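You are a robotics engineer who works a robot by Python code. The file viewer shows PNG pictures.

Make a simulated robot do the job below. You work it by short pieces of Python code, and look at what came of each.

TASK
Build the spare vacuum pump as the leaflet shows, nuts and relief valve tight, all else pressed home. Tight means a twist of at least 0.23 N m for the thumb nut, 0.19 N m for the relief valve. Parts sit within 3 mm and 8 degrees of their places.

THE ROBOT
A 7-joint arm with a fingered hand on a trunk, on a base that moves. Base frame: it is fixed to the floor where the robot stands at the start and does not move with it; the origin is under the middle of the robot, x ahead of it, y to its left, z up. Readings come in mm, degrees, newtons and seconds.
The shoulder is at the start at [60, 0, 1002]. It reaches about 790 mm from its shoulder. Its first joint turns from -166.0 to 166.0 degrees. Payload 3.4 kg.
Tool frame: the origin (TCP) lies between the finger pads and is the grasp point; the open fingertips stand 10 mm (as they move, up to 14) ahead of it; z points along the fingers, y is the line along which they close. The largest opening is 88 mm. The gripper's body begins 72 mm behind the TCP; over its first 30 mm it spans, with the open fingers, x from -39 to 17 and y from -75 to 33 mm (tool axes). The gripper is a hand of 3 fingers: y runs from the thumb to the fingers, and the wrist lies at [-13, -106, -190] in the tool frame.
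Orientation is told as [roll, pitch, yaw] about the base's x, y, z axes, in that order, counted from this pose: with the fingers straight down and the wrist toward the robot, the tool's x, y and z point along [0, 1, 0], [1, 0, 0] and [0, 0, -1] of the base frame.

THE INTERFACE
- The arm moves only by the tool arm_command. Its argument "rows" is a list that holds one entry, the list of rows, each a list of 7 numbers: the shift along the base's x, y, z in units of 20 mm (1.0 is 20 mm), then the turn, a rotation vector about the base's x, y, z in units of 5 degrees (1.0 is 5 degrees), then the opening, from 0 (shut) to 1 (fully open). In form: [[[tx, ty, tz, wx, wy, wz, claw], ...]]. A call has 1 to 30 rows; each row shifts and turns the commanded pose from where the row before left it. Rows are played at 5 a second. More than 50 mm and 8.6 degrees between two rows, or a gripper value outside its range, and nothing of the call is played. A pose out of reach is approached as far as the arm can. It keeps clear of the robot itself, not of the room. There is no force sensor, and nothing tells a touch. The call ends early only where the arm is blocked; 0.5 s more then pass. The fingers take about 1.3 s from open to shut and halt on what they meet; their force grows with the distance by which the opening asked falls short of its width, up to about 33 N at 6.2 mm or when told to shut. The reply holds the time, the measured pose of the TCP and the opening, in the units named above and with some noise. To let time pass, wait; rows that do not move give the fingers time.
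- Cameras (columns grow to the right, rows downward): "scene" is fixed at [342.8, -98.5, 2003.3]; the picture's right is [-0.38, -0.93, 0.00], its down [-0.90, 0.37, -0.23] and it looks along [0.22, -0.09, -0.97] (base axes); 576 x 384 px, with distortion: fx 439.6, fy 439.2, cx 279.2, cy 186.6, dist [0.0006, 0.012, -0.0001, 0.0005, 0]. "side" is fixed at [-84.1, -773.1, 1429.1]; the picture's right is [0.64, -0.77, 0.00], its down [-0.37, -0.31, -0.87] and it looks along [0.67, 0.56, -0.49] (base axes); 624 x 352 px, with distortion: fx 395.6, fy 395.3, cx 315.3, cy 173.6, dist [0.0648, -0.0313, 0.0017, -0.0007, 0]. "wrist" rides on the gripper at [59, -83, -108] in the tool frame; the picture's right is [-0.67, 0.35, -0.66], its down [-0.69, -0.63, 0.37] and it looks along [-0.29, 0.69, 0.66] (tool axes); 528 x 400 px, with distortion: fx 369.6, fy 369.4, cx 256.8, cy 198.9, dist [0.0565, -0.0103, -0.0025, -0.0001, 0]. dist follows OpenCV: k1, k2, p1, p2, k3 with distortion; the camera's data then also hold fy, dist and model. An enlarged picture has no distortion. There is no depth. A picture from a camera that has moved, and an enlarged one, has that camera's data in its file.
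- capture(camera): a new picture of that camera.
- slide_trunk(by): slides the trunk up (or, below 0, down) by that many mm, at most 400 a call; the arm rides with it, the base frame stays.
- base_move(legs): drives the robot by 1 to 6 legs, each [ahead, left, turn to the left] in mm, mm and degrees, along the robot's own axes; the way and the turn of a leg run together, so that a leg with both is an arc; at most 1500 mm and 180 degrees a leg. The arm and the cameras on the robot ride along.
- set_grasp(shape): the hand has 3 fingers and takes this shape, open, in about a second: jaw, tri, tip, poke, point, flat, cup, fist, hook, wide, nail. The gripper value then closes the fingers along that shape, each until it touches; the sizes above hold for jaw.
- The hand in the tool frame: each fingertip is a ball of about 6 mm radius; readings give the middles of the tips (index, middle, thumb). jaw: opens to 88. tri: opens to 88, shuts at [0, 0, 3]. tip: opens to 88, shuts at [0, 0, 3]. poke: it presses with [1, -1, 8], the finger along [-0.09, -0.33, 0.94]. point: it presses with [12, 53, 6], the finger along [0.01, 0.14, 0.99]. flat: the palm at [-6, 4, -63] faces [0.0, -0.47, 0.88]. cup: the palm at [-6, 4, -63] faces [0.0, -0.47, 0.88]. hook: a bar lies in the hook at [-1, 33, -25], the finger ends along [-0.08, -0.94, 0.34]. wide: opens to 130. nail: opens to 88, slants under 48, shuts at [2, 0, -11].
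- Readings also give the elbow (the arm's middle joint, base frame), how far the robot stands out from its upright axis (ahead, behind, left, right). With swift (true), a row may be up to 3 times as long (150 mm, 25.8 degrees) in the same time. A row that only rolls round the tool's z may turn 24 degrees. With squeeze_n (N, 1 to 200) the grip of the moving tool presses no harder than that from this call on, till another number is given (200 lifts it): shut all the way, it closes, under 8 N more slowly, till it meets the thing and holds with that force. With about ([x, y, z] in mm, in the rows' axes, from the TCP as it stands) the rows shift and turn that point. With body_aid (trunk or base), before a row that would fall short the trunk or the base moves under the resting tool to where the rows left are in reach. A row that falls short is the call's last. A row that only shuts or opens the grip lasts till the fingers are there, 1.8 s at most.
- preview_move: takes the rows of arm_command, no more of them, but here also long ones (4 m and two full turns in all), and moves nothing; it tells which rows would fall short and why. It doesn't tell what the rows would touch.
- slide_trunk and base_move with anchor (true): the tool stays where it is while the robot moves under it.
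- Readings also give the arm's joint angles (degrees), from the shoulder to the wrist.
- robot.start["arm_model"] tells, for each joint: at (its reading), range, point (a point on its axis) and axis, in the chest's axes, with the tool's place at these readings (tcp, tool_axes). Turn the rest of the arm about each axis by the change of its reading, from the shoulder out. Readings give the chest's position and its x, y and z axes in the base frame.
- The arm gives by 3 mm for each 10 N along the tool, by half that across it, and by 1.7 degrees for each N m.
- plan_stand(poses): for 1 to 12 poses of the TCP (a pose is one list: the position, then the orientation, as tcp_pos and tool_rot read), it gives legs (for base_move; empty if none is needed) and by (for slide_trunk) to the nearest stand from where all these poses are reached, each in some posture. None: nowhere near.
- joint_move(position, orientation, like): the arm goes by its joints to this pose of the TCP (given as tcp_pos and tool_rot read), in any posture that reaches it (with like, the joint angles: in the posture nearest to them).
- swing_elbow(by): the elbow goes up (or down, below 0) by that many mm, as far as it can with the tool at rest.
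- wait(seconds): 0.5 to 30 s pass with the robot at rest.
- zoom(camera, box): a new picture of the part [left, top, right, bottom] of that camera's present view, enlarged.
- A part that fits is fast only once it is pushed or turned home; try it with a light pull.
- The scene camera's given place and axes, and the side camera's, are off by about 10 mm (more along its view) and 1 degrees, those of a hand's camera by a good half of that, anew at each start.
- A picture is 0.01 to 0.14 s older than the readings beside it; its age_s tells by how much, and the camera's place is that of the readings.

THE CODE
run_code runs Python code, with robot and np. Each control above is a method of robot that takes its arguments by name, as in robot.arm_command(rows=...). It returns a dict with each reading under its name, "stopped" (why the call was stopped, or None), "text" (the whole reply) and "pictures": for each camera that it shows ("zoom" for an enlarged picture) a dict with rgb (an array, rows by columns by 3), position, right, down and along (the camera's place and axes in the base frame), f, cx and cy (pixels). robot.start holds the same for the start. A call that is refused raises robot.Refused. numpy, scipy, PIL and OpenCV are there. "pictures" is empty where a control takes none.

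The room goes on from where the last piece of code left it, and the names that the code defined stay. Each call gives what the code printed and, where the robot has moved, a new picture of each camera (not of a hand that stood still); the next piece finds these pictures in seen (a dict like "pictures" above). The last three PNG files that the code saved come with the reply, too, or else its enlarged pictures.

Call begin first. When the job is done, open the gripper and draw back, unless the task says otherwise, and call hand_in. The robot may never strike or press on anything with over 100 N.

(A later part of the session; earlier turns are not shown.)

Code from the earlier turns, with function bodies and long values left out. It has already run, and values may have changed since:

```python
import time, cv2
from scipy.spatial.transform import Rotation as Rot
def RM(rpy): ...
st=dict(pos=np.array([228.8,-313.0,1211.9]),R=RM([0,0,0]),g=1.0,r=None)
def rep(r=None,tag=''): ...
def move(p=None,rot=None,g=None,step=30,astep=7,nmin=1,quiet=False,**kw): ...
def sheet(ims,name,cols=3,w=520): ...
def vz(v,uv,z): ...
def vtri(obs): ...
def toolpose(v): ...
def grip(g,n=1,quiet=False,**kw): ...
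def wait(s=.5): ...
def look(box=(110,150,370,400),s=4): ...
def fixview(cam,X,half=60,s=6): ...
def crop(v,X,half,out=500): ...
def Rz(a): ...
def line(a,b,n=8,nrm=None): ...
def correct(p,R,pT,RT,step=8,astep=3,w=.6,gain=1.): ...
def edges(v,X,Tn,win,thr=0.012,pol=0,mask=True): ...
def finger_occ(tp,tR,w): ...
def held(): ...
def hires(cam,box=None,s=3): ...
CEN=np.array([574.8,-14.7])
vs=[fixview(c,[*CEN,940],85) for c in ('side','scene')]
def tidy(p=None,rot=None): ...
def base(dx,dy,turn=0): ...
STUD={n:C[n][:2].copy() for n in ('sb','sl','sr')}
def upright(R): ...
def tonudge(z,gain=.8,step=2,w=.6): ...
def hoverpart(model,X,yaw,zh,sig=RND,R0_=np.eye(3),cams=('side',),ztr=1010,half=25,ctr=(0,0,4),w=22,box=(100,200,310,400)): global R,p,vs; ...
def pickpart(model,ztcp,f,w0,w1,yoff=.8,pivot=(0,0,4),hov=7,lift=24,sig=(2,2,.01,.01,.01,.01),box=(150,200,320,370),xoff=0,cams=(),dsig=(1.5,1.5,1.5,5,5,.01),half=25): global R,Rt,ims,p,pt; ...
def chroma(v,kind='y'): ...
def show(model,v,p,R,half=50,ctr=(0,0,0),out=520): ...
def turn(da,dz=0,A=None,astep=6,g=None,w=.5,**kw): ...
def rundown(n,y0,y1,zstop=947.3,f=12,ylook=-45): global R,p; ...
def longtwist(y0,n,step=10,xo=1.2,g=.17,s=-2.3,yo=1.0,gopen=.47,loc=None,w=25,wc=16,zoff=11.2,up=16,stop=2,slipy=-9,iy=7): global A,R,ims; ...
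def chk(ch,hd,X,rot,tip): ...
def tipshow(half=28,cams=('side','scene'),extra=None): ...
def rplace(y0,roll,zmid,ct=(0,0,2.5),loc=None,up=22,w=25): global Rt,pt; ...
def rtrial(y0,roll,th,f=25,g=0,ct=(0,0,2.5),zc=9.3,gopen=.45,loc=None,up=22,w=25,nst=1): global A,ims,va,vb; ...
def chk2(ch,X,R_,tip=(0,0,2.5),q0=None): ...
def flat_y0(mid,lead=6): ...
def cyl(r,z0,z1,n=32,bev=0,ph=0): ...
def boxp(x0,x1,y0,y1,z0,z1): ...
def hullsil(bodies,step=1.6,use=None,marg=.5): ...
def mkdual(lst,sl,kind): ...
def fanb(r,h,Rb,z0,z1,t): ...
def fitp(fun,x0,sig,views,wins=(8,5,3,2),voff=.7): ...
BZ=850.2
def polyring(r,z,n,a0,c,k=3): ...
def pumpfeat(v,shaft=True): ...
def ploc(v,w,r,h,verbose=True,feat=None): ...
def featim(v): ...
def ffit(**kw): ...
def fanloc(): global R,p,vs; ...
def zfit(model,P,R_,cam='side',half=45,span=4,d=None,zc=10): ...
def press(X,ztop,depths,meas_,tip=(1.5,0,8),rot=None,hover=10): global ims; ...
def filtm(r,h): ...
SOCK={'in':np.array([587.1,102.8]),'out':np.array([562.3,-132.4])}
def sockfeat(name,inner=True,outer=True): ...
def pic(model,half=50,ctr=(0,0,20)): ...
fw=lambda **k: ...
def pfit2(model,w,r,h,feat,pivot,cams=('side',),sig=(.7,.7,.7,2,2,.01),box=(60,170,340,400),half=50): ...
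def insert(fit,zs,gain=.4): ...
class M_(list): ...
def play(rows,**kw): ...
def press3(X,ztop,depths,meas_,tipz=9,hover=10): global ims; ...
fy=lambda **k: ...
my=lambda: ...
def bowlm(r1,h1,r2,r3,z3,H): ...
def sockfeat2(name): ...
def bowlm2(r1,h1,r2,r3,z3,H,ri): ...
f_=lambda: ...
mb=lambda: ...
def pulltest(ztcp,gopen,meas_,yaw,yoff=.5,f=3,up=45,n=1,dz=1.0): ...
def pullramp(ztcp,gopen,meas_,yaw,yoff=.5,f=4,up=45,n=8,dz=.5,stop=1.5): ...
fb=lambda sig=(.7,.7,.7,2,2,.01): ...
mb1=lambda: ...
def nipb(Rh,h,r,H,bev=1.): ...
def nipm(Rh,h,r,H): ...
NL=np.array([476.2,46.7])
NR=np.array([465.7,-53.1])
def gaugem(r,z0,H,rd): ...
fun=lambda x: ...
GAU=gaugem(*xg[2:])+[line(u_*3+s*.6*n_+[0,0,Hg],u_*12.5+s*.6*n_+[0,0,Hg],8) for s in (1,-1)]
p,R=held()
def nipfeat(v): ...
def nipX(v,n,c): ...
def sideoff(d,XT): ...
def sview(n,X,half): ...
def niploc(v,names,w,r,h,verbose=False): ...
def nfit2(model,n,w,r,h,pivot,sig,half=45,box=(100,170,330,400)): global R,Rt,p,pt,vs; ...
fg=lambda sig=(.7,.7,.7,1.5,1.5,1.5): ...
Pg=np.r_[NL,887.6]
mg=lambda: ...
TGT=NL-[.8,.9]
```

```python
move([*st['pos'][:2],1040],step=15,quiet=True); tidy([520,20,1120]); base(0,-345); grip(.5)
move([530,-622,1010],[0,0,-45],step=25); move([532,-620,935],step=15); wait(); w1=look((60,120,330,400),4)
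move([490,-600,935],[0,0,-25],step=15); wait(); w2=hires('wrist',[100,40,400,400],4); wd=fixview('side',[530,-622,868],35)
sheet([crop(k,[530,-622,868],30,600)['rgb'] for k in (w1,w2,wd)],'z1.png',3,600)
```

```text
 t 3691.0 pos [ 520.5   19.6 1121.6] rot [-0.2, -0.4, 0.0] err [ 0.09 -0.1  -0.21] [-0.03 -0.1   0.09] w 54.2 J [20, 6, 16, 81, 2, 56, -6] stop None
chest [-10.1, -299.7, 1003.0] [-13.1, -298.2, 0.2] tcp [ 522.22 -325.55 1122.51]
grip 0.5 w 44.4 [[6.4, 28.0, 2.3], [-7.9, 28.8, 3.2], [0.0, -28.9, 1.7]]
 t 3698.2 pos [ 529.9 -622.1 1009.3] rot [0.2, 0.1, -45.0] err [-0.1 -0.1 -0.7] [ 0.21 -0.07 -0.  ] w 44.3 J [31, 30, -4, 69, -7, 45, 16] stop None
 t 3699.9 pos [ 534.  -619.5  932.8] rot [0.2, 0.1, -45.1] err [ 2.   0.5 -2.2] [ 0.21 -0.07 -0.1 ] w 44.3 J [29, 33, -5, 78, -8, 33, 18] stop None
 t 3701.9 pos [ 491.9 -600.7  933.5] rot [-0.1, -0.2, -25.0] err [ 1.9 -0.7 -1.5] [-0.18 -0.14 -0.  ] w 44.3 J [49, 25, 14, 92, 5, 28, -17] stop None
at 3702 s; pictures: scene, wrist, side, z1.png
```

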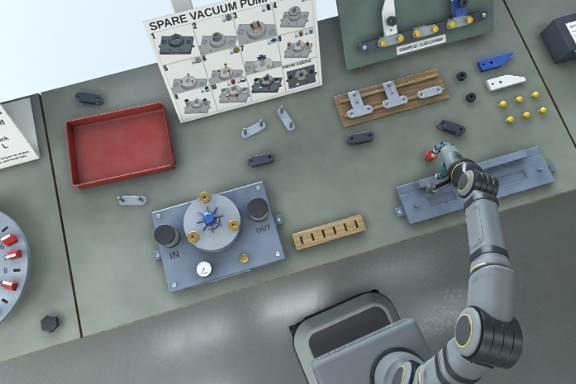

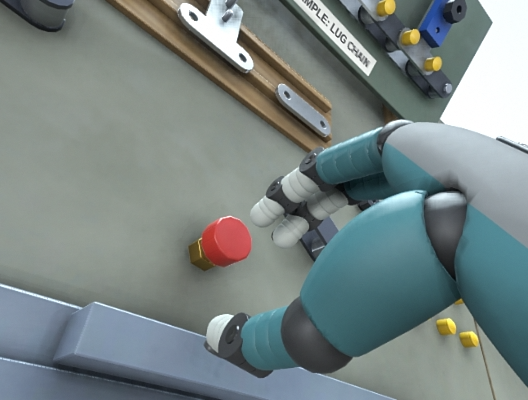

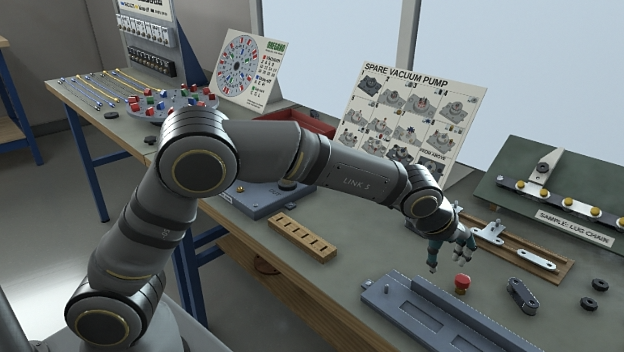

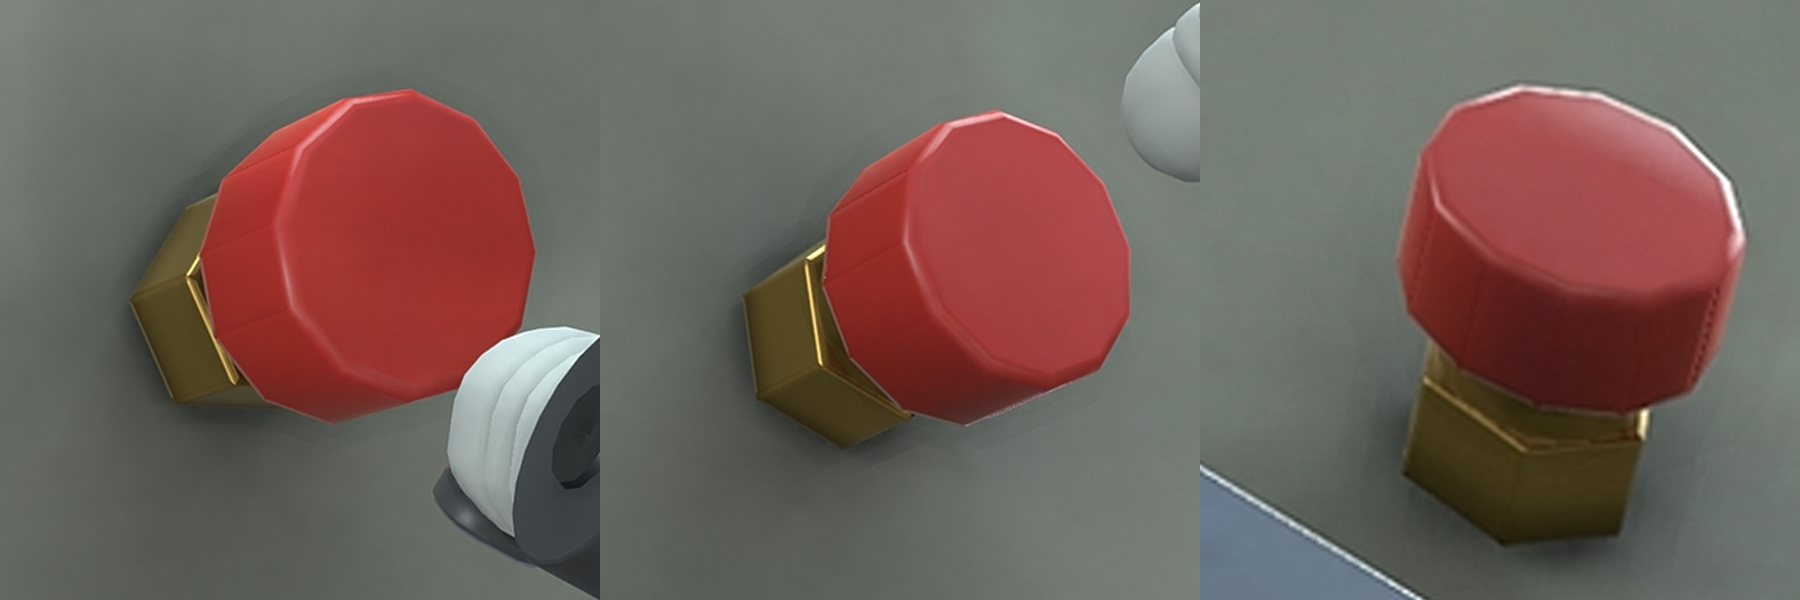

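```python
_chroma0=chroma
def chroma(v,kind='y'):
    if kind!='w': return _chroma0(v,kind)
    k=dict(v); im=cv2.GaussianBlur(v['rgb'].astype(np.float32),(0,0),.7); S=im.sum(2)+30; c=((im[...,0]-im[...,2])/S-.02)/.16
    k['rgb']=np.repeat((np.clip(c,0,1)*200+20)[...,None],3,2).astype(np.uint8); k.pop('g',None); k['mode']='sil'; return k
c1=[crop(k,[530,-622,868],30,600) for k in (w1,w2,wd)]
X0,e=vtri([(c1[0],(410,238)),(c1[1],(420,245)),(c1[2],(383,187))]); print(X0,e)
Xh,e=vtri([(c1[0],(130,299)),(c1[1],(144,294))]); print(Xh,e,np.degrees(np.arctan2(*(vz(c1[0],(130,299),BZ)-X0)[1::-1])))
def valb(Rh,h,rn,rk,z0,H,ph): return [cyl(Rh,0,h,n=6),cyl(rn,h-1,z0+1,n=16),cyl(rk,z0,H,n=12,bev=.7,ph=ph)]
a0=np.degrees(np.arctan2(*(vz(c1[0],(130,299),BZ)-X0)[1::-1]))
fun=lambda x:([hullsil(valb(*x[3:]),step=1.5,marg=.3)],np.array([x[0],x[1],BZ]),Rz(x[2]))
for ph in (0,15):
    xv=fitp(fun,[X0[0],X0[1],a0,11.5,12,9,15,20,X0[2]-BZ,ph],[1,1,4,1,1.5,1,1,2,1,3],[chroma(k,'w') for k in (w1,w2,wd)],wins=(12,8,5,3,2),voff=.6)
    if ph==0: xv0=xv
sheet([show(fun(x)[0],k,*fun(x)[1:],30,(0,0,18),500) for x in (xv0,xv) for k in (w1,w2,wd)],'z1.png',3,500)
```

```text
[ 532.47 -625.88  882.14] [0.19, 0.12, 0.29]
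[ 534.74 -615.06  848.98] [0.16, 0.16] 79.51644932671157
fitp [ 532.31 -625.66   77.27   11.21   12.33    9.     14.2    18.51   32.82   -0.61] off [-0.4  0.2 -0.   0.2  0.3  0.4] [(19, 21), (33, 41), (9, 11)]
fitp [ 532.05 -626.01   76.88   11.2    11.95    9.     14.55   20.16   32.45   15.4 ] off [ 0.1  0.2 -0.1 -0.2  0.1  0.2] [(14, 16), (26, 32), (21, 24)]
at 3702 s; pictures: z1.png
```

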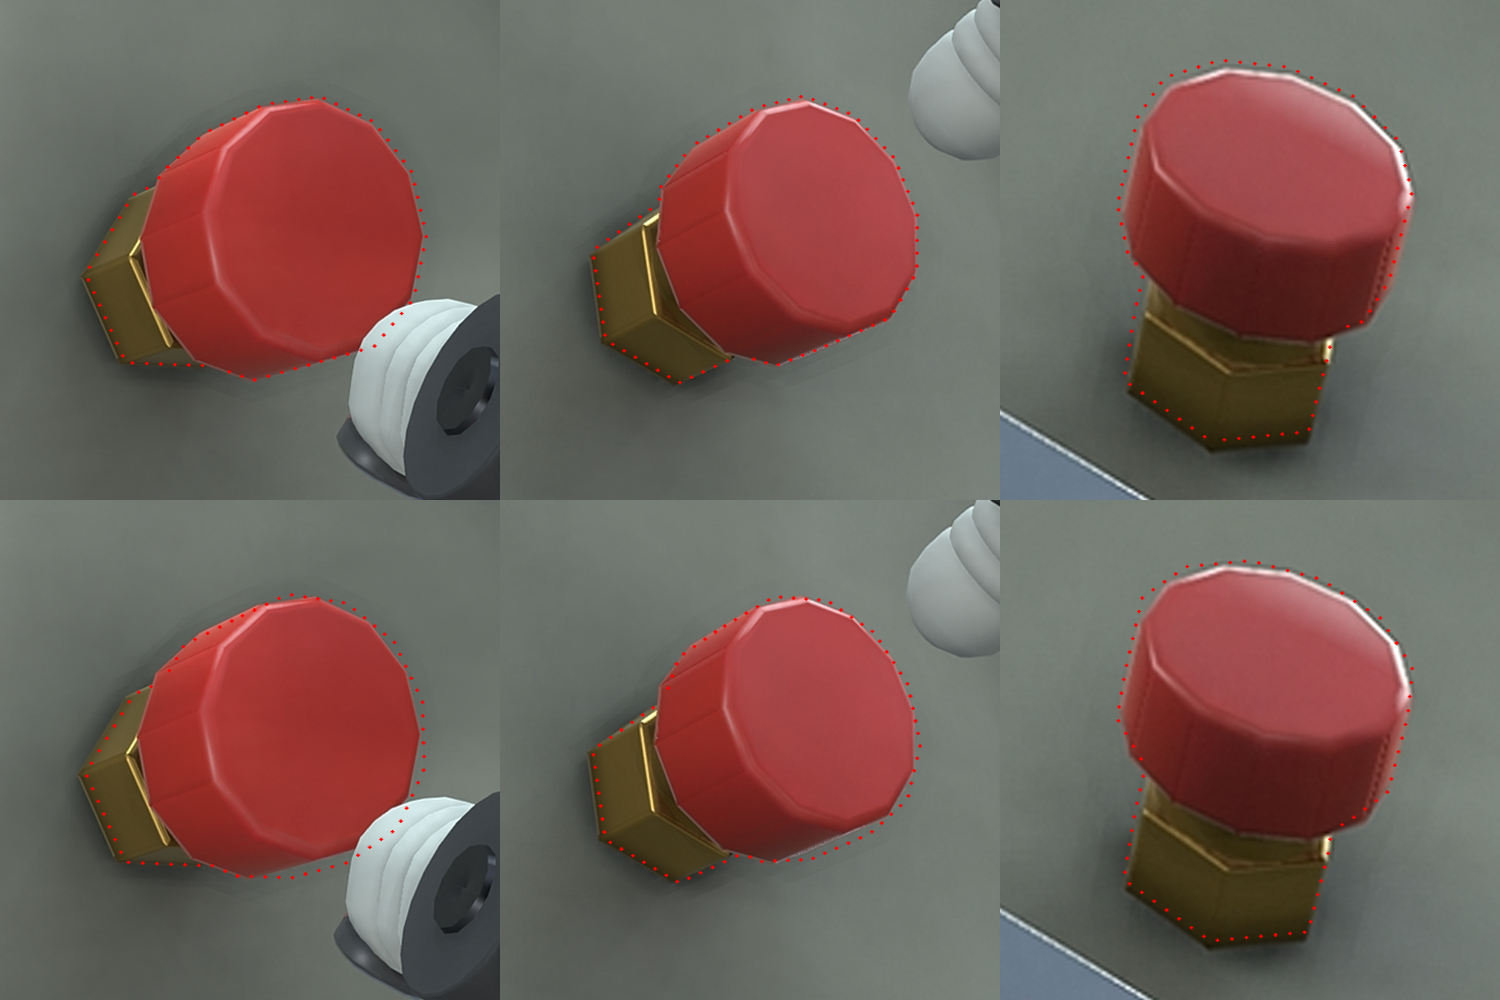

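```python
fun=lambda x:([hullsil(valb(x[4],x[5],9,*x[6:],0),step=1.2,marg=.3)],np.array([x[0],x[1],x[2]]),Rz(x[3]))
V=[chroma(k,'w') for k in (w1,w2,wd)]
xv=fitp(fun,[532.4,-625.7,849.2,77.5,11,12,14,19.5,33],[1,1,1,3,.5,1.5,.5,2,1],V,wins=(10,8,5,3,2),voff=.7)
sheet([show(fun(xv)[0],k,*fun(xv)[1:],30,(0,0,18),500) for k in [w1,w2,wd]+V],'z1.png',3,500)
```

```text
fitp [ 532.33 -625.7   848.89   76.81   11.14   12.     14.25   19.66   33.87] off [-0.2  0.1  0.1  0.1  0.4  0.4] [(68, 68), (56, 65), (47, 47)]
at 3702 s; pictures: z1.png
```

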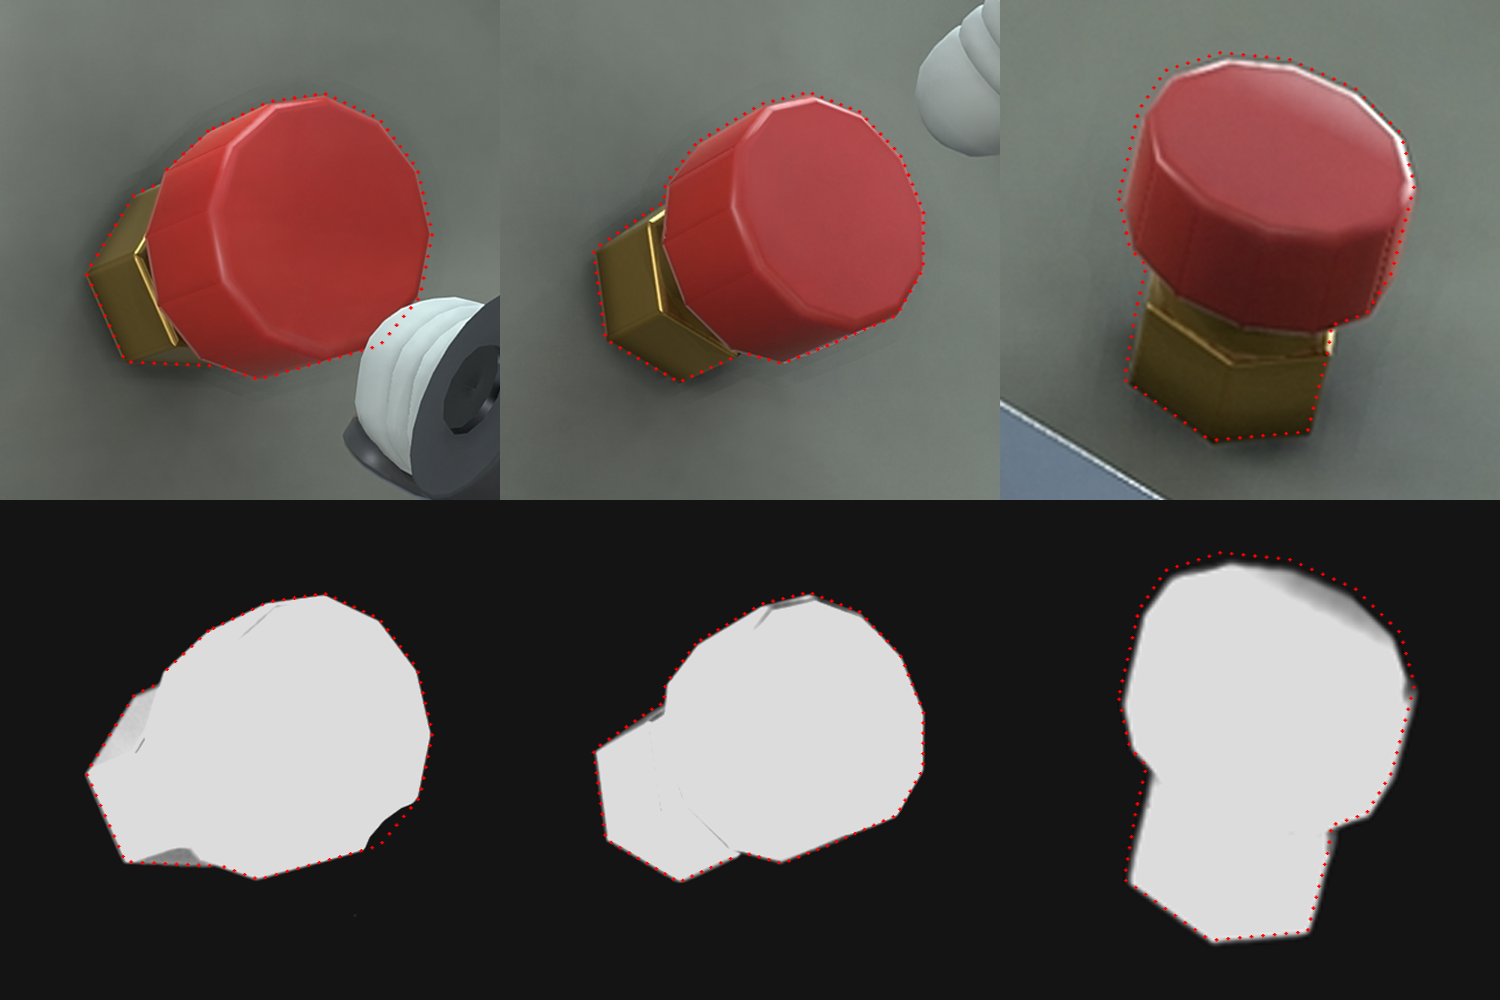

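```python
VAL=mkdual([],[hullsil(valb(11.1,12,9,14.2,19.7,33.7,0),step=1.5,marg=.3)],'w'); VZ=849.3
grip(.47)
hoverpart(VAL,[532.3,-625.7,VZ],-45,910,sig=(2,2,.01,.01,.01,2),R0_=Rz(76.8),half=32,ctr=(0,0,18),w=26,box=(90,160,330,400),ztr=935)
pickpart(VAL,VZ+30.2,7,26,18,yoff=.8,pivot=(0,0,26),hov=14,lift=30,sig=(2,2,.01,.01,.01,1),box=(130,170,340,380),cams=('side',),dsig=(1.5,1.5,1.5,4,4,4),half=32)
```

```text
grip 0.47 w 41.4 [[7.5, 26.2, 2.9], [-8.4, 26.3, 2.6], [-0.2, -26.8, 2.1]]
 t 3705.3 pos [ 534.4 -625.8  907.6] rot [0.1, 0.0, -45.0] err [ 2.1 -0.1 -2.4] [ 0.07 -0.07  0.  ] w 41.8 J [30, 36, -6, 79, -8, 30, 18] stop None
fit [ 531.82 -625.2   849.31] rpy [ 0.01  0.   76.51] inl [(55, 61)]
goto [ 531.26 -624.63  893.5 ] at [ 530.86 -624.1   894.46] [  0.12  -0.02 -45.06] cmd [ 530.66 -624.23  896.47] w 41.8 J [29, 36, -6, 81, -8, 27, 18]
  centre [-0.36 -0.8 ] z 849.3
  centre [-0.37 -0.75] z 849.3
  centre [0.05 0.43] z 849.3
 t 3712.6 pos [ 530.  -625.3  880.7] rot [0.1, 0.0, -45.0] err [-0.07  0.17 -1.4 ] [ 0.07 -0.07  0.  ] w 41.8 J [29, 37, -6, 82, -8, 25, 19] stop None
grip 0 w 21.1 [[8.1, 14.9, 3.9], [-8.3, 14.4, 3.2], [0.4, -20.1, 2.2]]
fit [ 529.57 -623.92  877.65] rpy [ 1.21 -0.45 76.59] inl [(39, 45), (23, 33)]
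   in tool [ 0.52 -0.81 32.14] axis [ 0.01  0.02 -1.  ] tool [ 529.74 -624.92  909.79] w 20.1 [[8.1, 14.9, 3.9], [-8.0, 14.1, 2.9], [-0.2, -20.3, 3.1]] dz -2.3
at 3718 s; pictures: scene, wrist, side, z1.png
```

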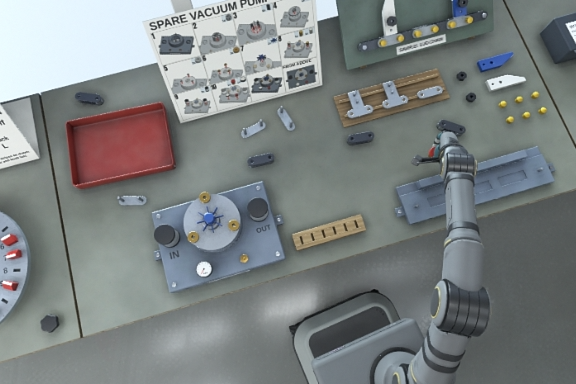

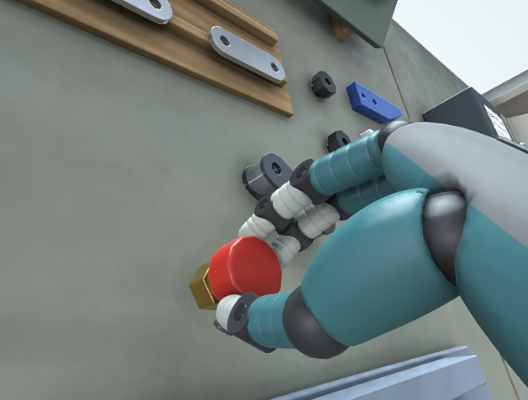

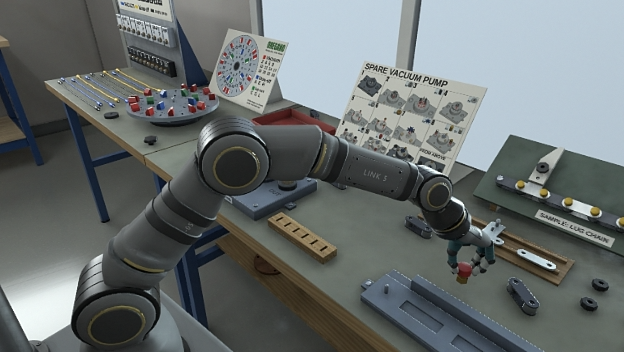

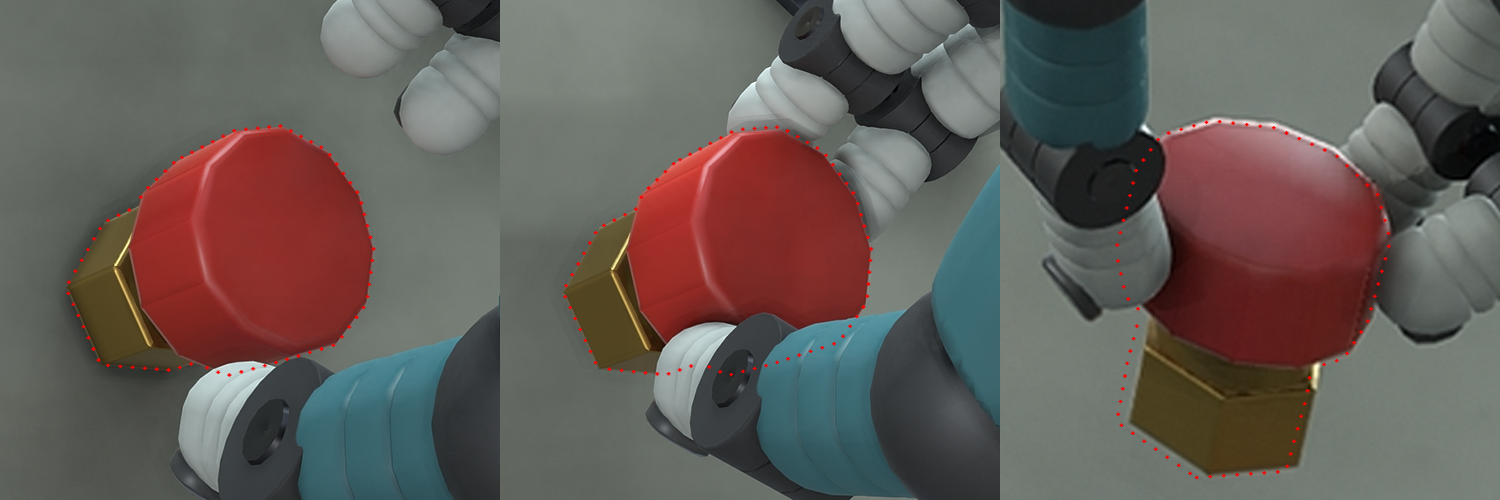

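```python
q0=np.array([0,20,0,95,0,30,0.])
for ch in ([-40,-50,1002],[-20,50,1002],[0,130,1002]):
    for yaw in (-15,-70,-125): print(ch,yaw,chk2(ch,[*NR,915],RM([0,0,yaw]),q0=q0)[:4])
    for y0 in (-50,-90): print('   rolled',y0,chk2(ch,[*NR,914],Rz(y0)@RM([65,0,0]),q0=np.array([20,20,0,110,70,30,-30.]))[:6])
def clear(yaw,w,z,R_=None):
    R_=RM([0,0,yaw]) if R_ is None else R_; caps=[]
    for x in (7.5,-7.5): caps+=[([x,w,3],[x*1.1,w+12,-10],6.8),([x*1.1,w+12,-10],[x*1.2,w+21,-28],8.5),([x*1.2,w+21,-28],[x*1.3,25,-68],9)]
    caps+=[([0,-w,3],[0,-w-13,-12],7),([0,-w-13,-12],[0,-w/2-28,-42],9.5),([0,-w/2-28,-42],[0,-38,-75],13)]
    S=np.concatenate([np.c_[np.r_[NR,z]+np.linspace(a,b,12)@R_.T,np.full(12,r)] for a,b,r in caps]); o=[]
    for c,r,zt in ((CEN,70.5,938.3),(STUD['sr'],14.2,961),(CEN,33,970),(NL,20,917),(SOCK['out'],26,949)):
        dr=np.linalg.norm(S[:,:2]-c,axis=1)-r; dz=S[:,2]-zt; o.append((np.hypot(np.maximum(dr,0),np.maximum(dz,0))-S[:,3]).min().round(1))
    return list(map(float,o))
for yaw in (10,0,-10,-20,-30,-110,-120,-130,-140): print(yaw,clear(yaw,26,917),clear(yaw,26,935))
```

```text
[-40, -50, 1002] -15 ([-2, 7, 0, 118, -28, 22, 40], np.float64(0.0), 'elbow', array([  86.,  -48., 1257.]))
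[-40, -50, 1002] -70 ([-13, 20, 0, 100, -43, 62, 105], np.float64(0.0), 'elbow', array([ 140.,  -23., 1235.]))
[-40, -50, 1002] -125 ([-10, 42, 0, 67, -25, 99, 138], np.float64(0.0), 'elbow', array([ 216.,  -14., 1174.]))
   rolled -50 ([-43, 17, -52, 145, 164, 49, -85], np.float64(0.1), 'elbow', array([ 110.,   -4., 1245.]), 'wr', array([260., -88., 984.]))
   rolled -90 ([-21, 17, 0, 135, 73, -59, 46], np.float64(0.0), 'elbow', array([ 121.,  -11., 1242.]), 'wr', array([286.,  53., 984.]))
[-20, 50, 1002] -15 ([15, 5, 0, 120, 1, 18, -1], np.float64(0.0), 'elbow', array([  96.,   35., 1258.]))
[-20, 50, 1002] -70 ([1, 14, 0, 109, -45, 52, 96], np.float64(0.0), 'elbow', array([ 138.,   48., 1246.]))
[-20, 50, 1002] -125 ([1, 35, 0, 78, -30, 90, 130], np.float64(0.0), 'elbow', array([ 217.,   47., 1197.]))
   rolled -50 ([32, 13, 0, 141, 138, 49, -88], np.float64(0.0), 'elbow', array([ 119.,    1., 1248.]), 'wr', array([260., -88., 984.]))
   rolled -90 ([-1, 11, 0, 144, 50, -53, 54], np.float64(0.0), 'elbow', array([ 124.,   51., 1251.]), 'wr', array([286.,  53., 984.]))
[0, 130, 1002] -15 ([29, 8, 0, 117, 25, 21, -35], np.float64(0.0), 'elbow', array([ 120.,   97., 1256.]))
[0, 130, 1002] -70 ([14, 12, 0, 111, -46, 44, 87], np.float64(0.0), 'elbow', array([ 147.,  109., 1249.]))
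[0, 130, 1002] -125 ([11, 32, 0, 83, -34, 84, 123], np.float64(0.0), 'elbow', array([ 225.,   98., 1205.]))
   rolled -50 ([47, 18, 0, 133, 119, 53, -79], np.float64(0.0), 'elbow', array([ 138.,   46., 1239.]), 'wr', array([260., -88., 984.]))
   rolled -90 ([19, 10, 0, 146, 27, -48, 63], np.float64(0.0), 'elbow', array([ 136.,  104., 1253.]), 'wr', array([286.,  53., 984.]))
10 [-7.9, 5.0, 25.8, 61.0, 57.5] [0.7, 5.2, 25.8, 63.8, 58.9]
0 [-7.2, 4.7, 26.7, 66.8, 51.0] [1.0, 4.9, 26.7, 68.3, 52.6]
-10 [-4.6, 5.5, 29.9, 71.5, 46.1] [2.6, 5.6, 29.9, 72.9, 47.8]
-20 [-0.2, 4.5, 35.1, 69.9, 43.0] [5.7, 4.7, 35.1, 71.8, 44.8]
-30 [5.8, 7.4, 41.7, 63.2, 42.2] [10.1, 7.5, 41.7, 67.4, 44.0]
-110 [15.6, 49.8, 49.1, 35.4, 73.8] [17.2, 51.8, 49.5, 43.1, 74.9]
-120 [9.4, 42.8, 42.6, 38.7, 81.2] [11.6, 45.1, 43.1, 46.0, 81.9]
-130 [4.0, 35.8, 37.0, 43.3, 87.8] [7.0, 38.3, 37.5, 50.0, 87.8]
-140 [-0.1, 28.6, 32.6, 48.9, 85.7] [3.6, 31.6, 33.2, 55.1, 88.4]
at 3718 s; pictures: none, as the robot has not moved
```

```python
move([*st['pos'][:2],1000],step=12,quiet=True); move([500,-380,1060],[0,0,-25],step=18); base(-35,320)
TGT=NR; move([*TGT,1030],[0,0,-33],step=18); wait(.5); p,R=held(); correct(p,R,[*TGT,920],upright(R),step=10); rep()
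fv=lambda sig=(.7,.7,.7,2,2,2):nfit2(VAL,'R',18,[12,15],[(0,12),(19,34)],(0,0,26),sig,half=40,box=(120,180,320,380))
fv((1.5,1.5,1.5,3,3,3)); fv(); pic(VAL,40,(0,0,5))
```

```text
t 3723.3 pos [ 500.5 -379.5 1058.5] rot [0.1, 0.2, -25.0] err [ 0.5  0.5 -1.5] [ 0.18  0.14 -0.  ] w 20.5 J [12, 1, 3, 97, -14, 46, 24] stop None
chest [-48.6, 25.1, 1003.4] [-48.7, 22.8, 0.5] tcp [ 461.95  -54.29 1058.05]
 t 3727.0 pos [ 465.9  -54.5 1030. ] rot [0.1, 0.2, -32.8] err [ 0.2 -1.4  0. ] [0.19 0.11 0.2 ] w 20.1 J [10, 4, 4, 100, -24, 45, 40] stop None
 t 3730.2 pos [466.1 -52.9 952.2] rot [0.3, -1.5, -32.9] err [0.81 0.25 0.65] [-0.03 -0.13  0.1 ] w 20.1 J [8, 7, 2, 112, -35, 31, 53] stop None
loc [ 1.3  0.6 -0.2] in tool [ 1.8 -2.2 30.1] dz -0.4 | off [0.97 2.64] z 921.0 axis [-0.01  0.02] yaw 88.1 [[8.1, 14.9, 3.9], [-7.8, 14.0, 3.3], [0.1, -18.6, 2.7]]
loc [ 1.3  0.6 -0.2] in tool [ 1.9 -2.  30. ] dz -0.4 | off [1.17 2.61] z 921.1 axis [-0.02  0.04] yaw 87.8 [[8.1, 14.9, 3.9], [-7.8, 14.0, 3.3], [0.1, -18.6, 2.7]]
at 3730 s; pictures: scene, wrist, side, z1.png
```

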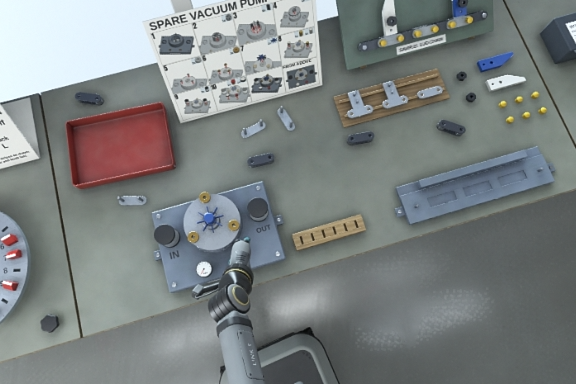

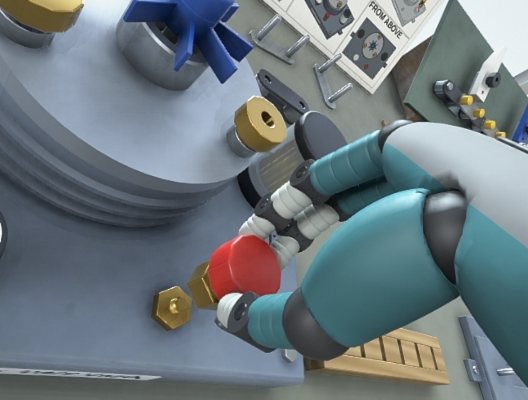

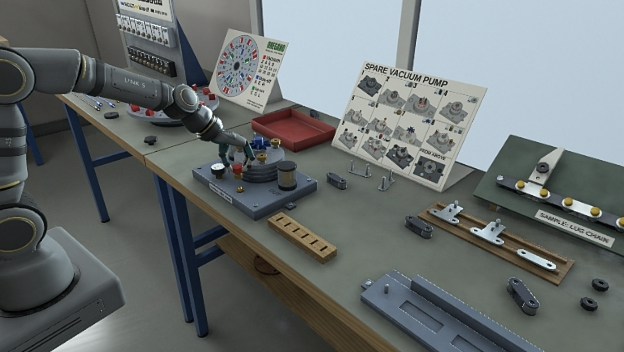

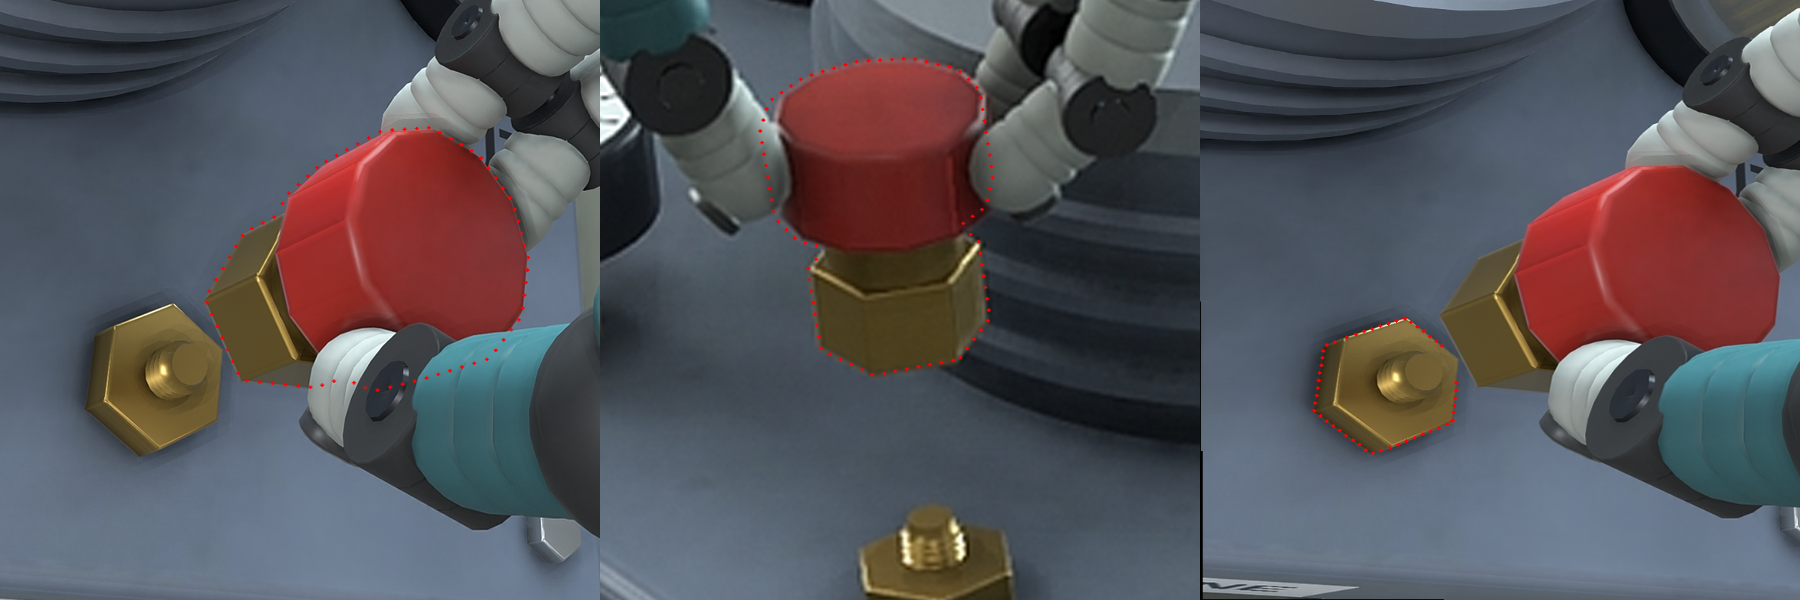

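```python
def polyedges(r,z,n,k=5,front=True):
    an=np.radians(np.arange(n+1)*360./n); P=np.c_[r*np.cos(an),r*np.sin(an),np.full(n+1,z)]
    return [line(P[i]*.85+P[i+1]*.15,P[i]*.15+P[i+1]*.85,k,nrm=(np.r_[(P[i]+P[i+1])[:2],0]*(1 if front else -1))) for i in range(n)]
def valm(Rh,h,rk,z0,H):
    return mkdual(polyedges(rk-.2,z0+.2,12)+polyedges(rk-.4,H-.2,12,front=False)+polyedges(Rh,0.05,6,8),[hullsil(valb(Rh,h,9,rk,z0,H,0),step=1.3,marg=.3)],'w')
p0_,R0b=p.copy(),R.copy(); tp,tR=toolpose(vs[0]); oc=finger_occ(tp,tR,18)
def fun(x):
    Rn=Rot.from_rotvec(x[3:6],degrees=True).as_matrix()@R0b; return valm(*x[6:]),p0_+x[:3],Rn
_ed=edges
def edges(v,X,Tn,win,thr=0.012,pol=0,mask=True):
    e,nr,ok=_ed(v,X,Tn,win,thr,pol,mask); return e,nr,ok&~oc(v,X)
try: xx2=fitp(fun,[0,0,0,0,0,0,11.1,12,14.1,19.7,33.5],[1,1,1,3,3,3,.3,.7,.3,.7,.7],vs+[chroma(k,'w') for k in vs],wins=(8,6,4,3,2),voff=.05)
finally: edges=_ed
VAL,p,R=fun(xx2); pt,Rt=tR.T@(p-tp),tR.T@R; print(p,R[:,2],pt); pic(VAL,32,(0,0,15))
```

```text
fitp [-0.2   0.21 -0.22  1.78  1.18  0.03 10.86 11.97 13.98 19.75 33.74] off [ 0.  0.  0.  0. -0.  0.  0. -0.] [(52, 70), (51, 77), (57, 65), (62, 71)]
[466.67 -50.28 920.88] [-0.    0.01  1.  ] [ 1.94 -2.3  30.22]
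at 3730 s; pictures: z1.png
```

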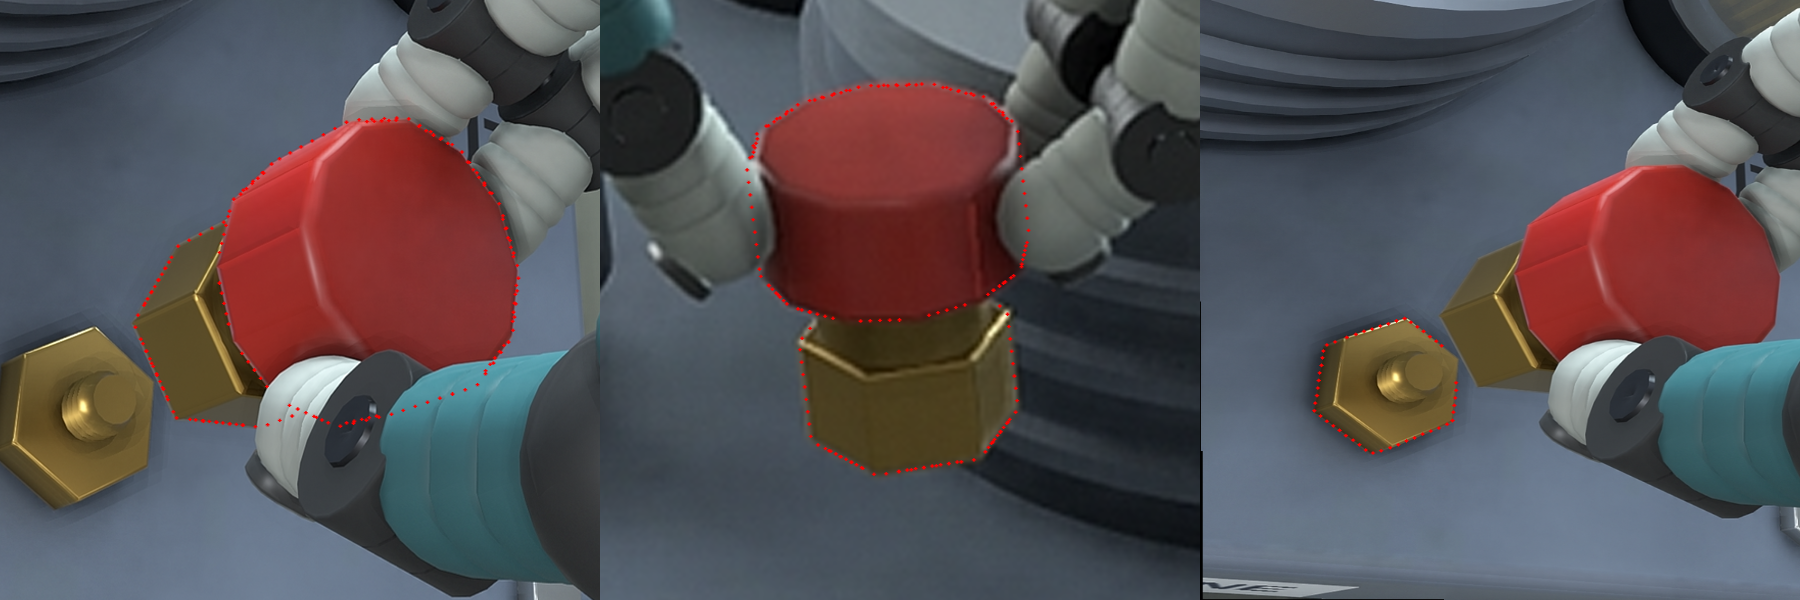

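```python
fv=lambda sig=(.5,.5,.5,1,1,1.5):nfit2(VAL,'R',18,[12,15],[(0,12),(19,34)],(0,0,26),sig,half=40,box=(120,180,320,380))
tonudge(906,.9,step=4); fv(); tonudge(897.5,.7,step=3); fv()
for i in range(3):
    if np.linalg.norm(p[:2]-TGT)<.45: break
    tonudge(897,.6); fv()
pic(VAL,32,(0,0,10))
```

```text
loc [ 0.9  0.5 -0.2] in tool [ 1.  -2.4 29.8] dz -1.2 | off [-0.4  -0.17] z 905.6 axis [0.   0.05] yaw 88.0 [[8.1, 14.9, 3.9], [-7.9, 14.3, 2.5], [0.0, -19.3, 1.6]]
loc [ 0.8  0.5 -0.1] in tool [ 1.3 -1.9 30.9] dz 0.6 | off [-0.07  0.12] z 898.3 axis [-0.    0.01] yaw 88.1 [[7.0, 15.2, 2.6], [-7.9, 14.3, 2.5], [0.1, -20.0, 2.7]]
at 3734 s; pictures: scene, wrist, side, z1.png
```

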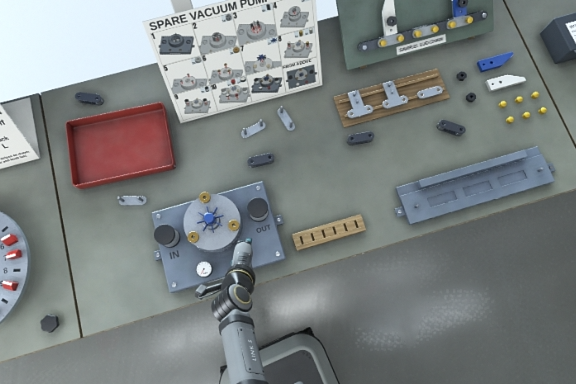

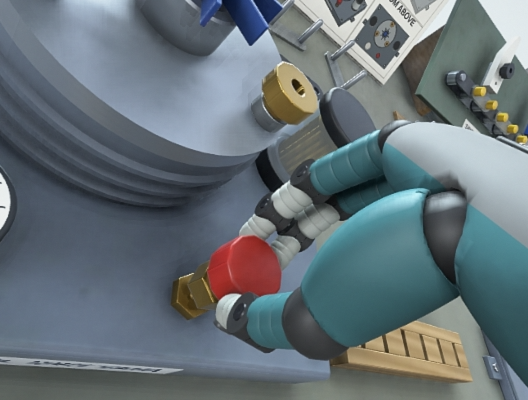

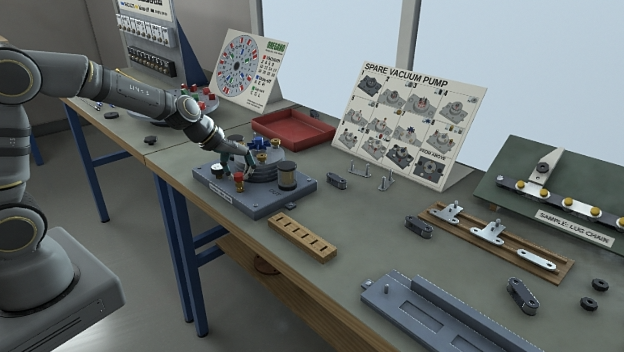

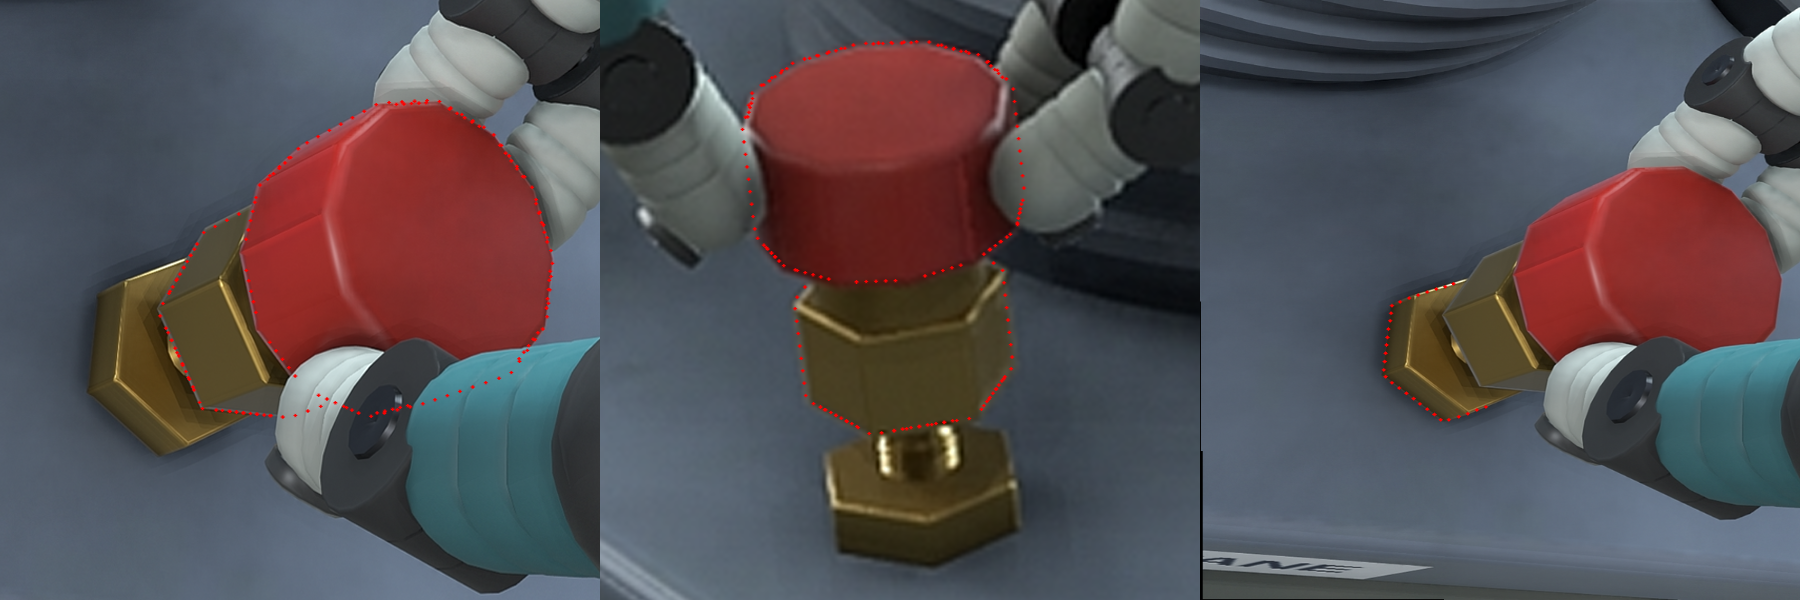

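```python
for z in (895.5,893.2,891,889.8):
    tonudge(z,.4,step=1.5); fv()
    if p[2]>z+1.2: break
pic(VAL,32,(0,0,10))
```

```text
loc [ 1.4  0.7 -0.2] in tool [ 1.7 -2.3 30.3] dz -0.6 | off [ 0.08 -0.36] z 894.8 axis [-0.01  0.02] yaw 87.0 [[7.3, 14.7, 3.9], [-7.9, 14.3, 2.5], [0.0, -20.5, 1.8]]
loc [ 0.3  0.7 -0.1] in tool [ 1.7 -2.3 30.3] dz -0.5 | off [-0.17  0.04] z 893.3 axis [-0.01  0.03] yaw 87.0 [[7.3, 14.7, 3.9], [-7.9, 14.3, 2.5], [0.0, -20.5, 1.8]]
loc [ 0.5  0.8 -0.1] in tool [ 1.6 -2.1 30.3] dz 0.5 | off [-0.24  0.39] z 892.1 axis [ 0.01 -0.01] yaw 87.3 [[6.8, 14.7, 3.2], [-7.9, 14.3, 2.5], [0.3, -19.7, 1.6]]
loc [ 0.4  1.1 -0.1] in tool [ 1.5 -1.9 30.2] dz 2.7 | off [-0.24  0.47] z 892.1 axis [ 0.02 -0.03] yaw 87.5 [[6.8, 14.7, 3.2], [-7.9, 14.3, 2.5], [0.3, -19.7, 1.6]]
at 3739 s; pictures: scene, wrist, side, z1.png
```

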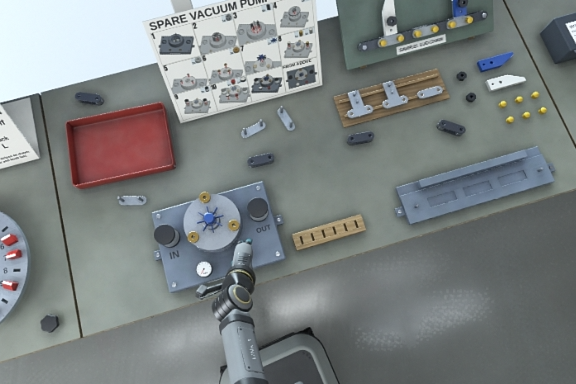

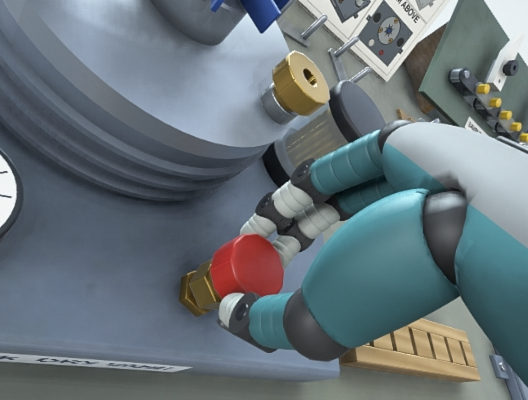

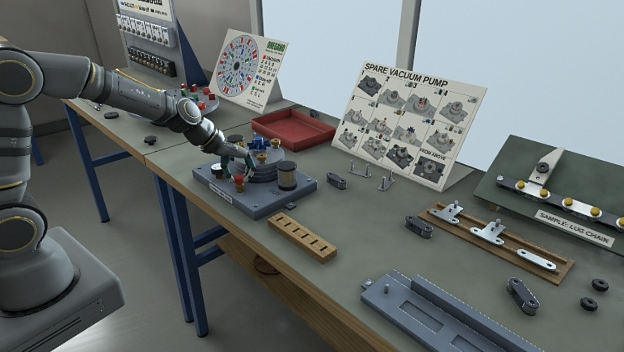

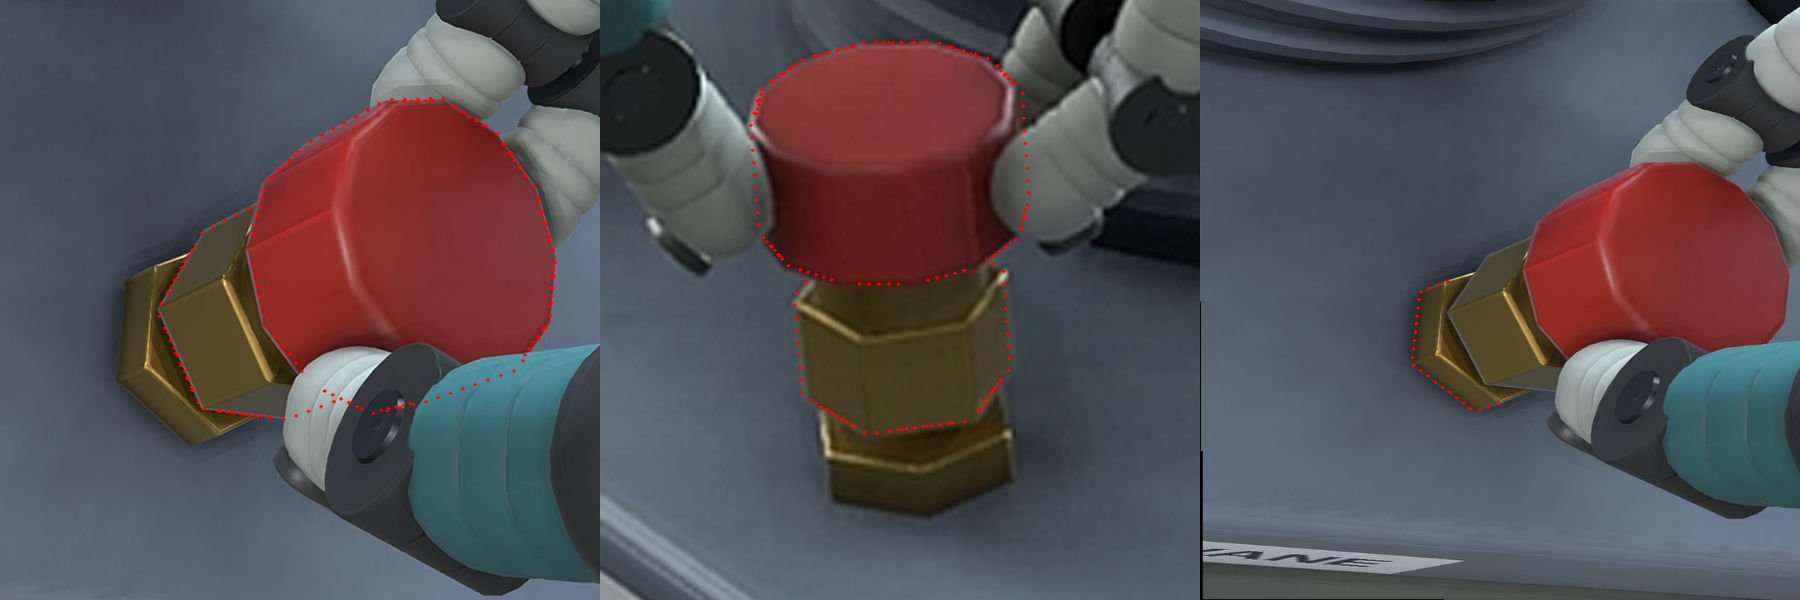

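```python
move(st['pos']+[-.4,.6,1.2],step=1,quiet=True); wait(.6); fv()
A=st['pos']+st['R']@(pt+Rt@[0,0,15]); turn(-45,-.1,A); fv((.5,.5,.5,1,1,4)); i1=[show(VAL,k,p,R,32,(0,0,10),500) for k in vs]
A=st['pos']+st['R']@(pt+Rt@[0,0,15]); turn(-47,-.1,A); fv((.5,.5,.5,1,1,4)); sheet(i1+[show(VAL,k,p,R,32,(0,0,10),500) for k in vs],'z1.png',4,450)
```

```text
loc [ 0.2  0.4 -0.1] in tool [ 1.9 -2.  29.9] dz 1.2 | off [-0.2   0.34] z 892.0 axis [ 0.01 -0.01] yaw 87.4 [[7.6, 16.2, 3.0], [-7.9, 14.3, 2.5], [0.3, -19.7, 1.6]]
 t 3743.1 pos [463.  -54.9 922.1] rot [0.3, -1.4, -77.6] err [ 0.07 -0.62  1.44] [-0.01 -0.05  0.4 ] w 20.2 J [-6, 22, -3, 98, -43, 61, 103] stop None
loc [0.7 0.8 0. ] in tool [ 1.9 -1.9 30.1] dz 1.2 | off [0.15 0.41] z 891.8 axis [-0.   -0.01] yaw 45.1 [[7.8, 16.6, 4.5], [-7.9, 14.3, 2.5], [0.3, -19.7, 1.6]]
 t 3745.6 pos [462.5 -52.7 922.1] rot [0.4, -1.3, -125.0] err [ 0.02 -0.13  1.54] [-0.02 -0.17  0.01] w 20.9 J [-6, 42, -8, 67, -26, 95, 128] stop None
loc [1.4 1.2 0. ] in tool [ 2.4 -2.  30. ] dz 1.3 | off [0.6  0.29] z 891.9 axis [-0.02 -0.01] yaw -4.1 [[7.3, 16.4, 2.8], [-7.9, 14.3, 2.5], [1.3, -18.6, 2.3]]
at 3746 s; pictures: scene, wrist, side, z1.png
```

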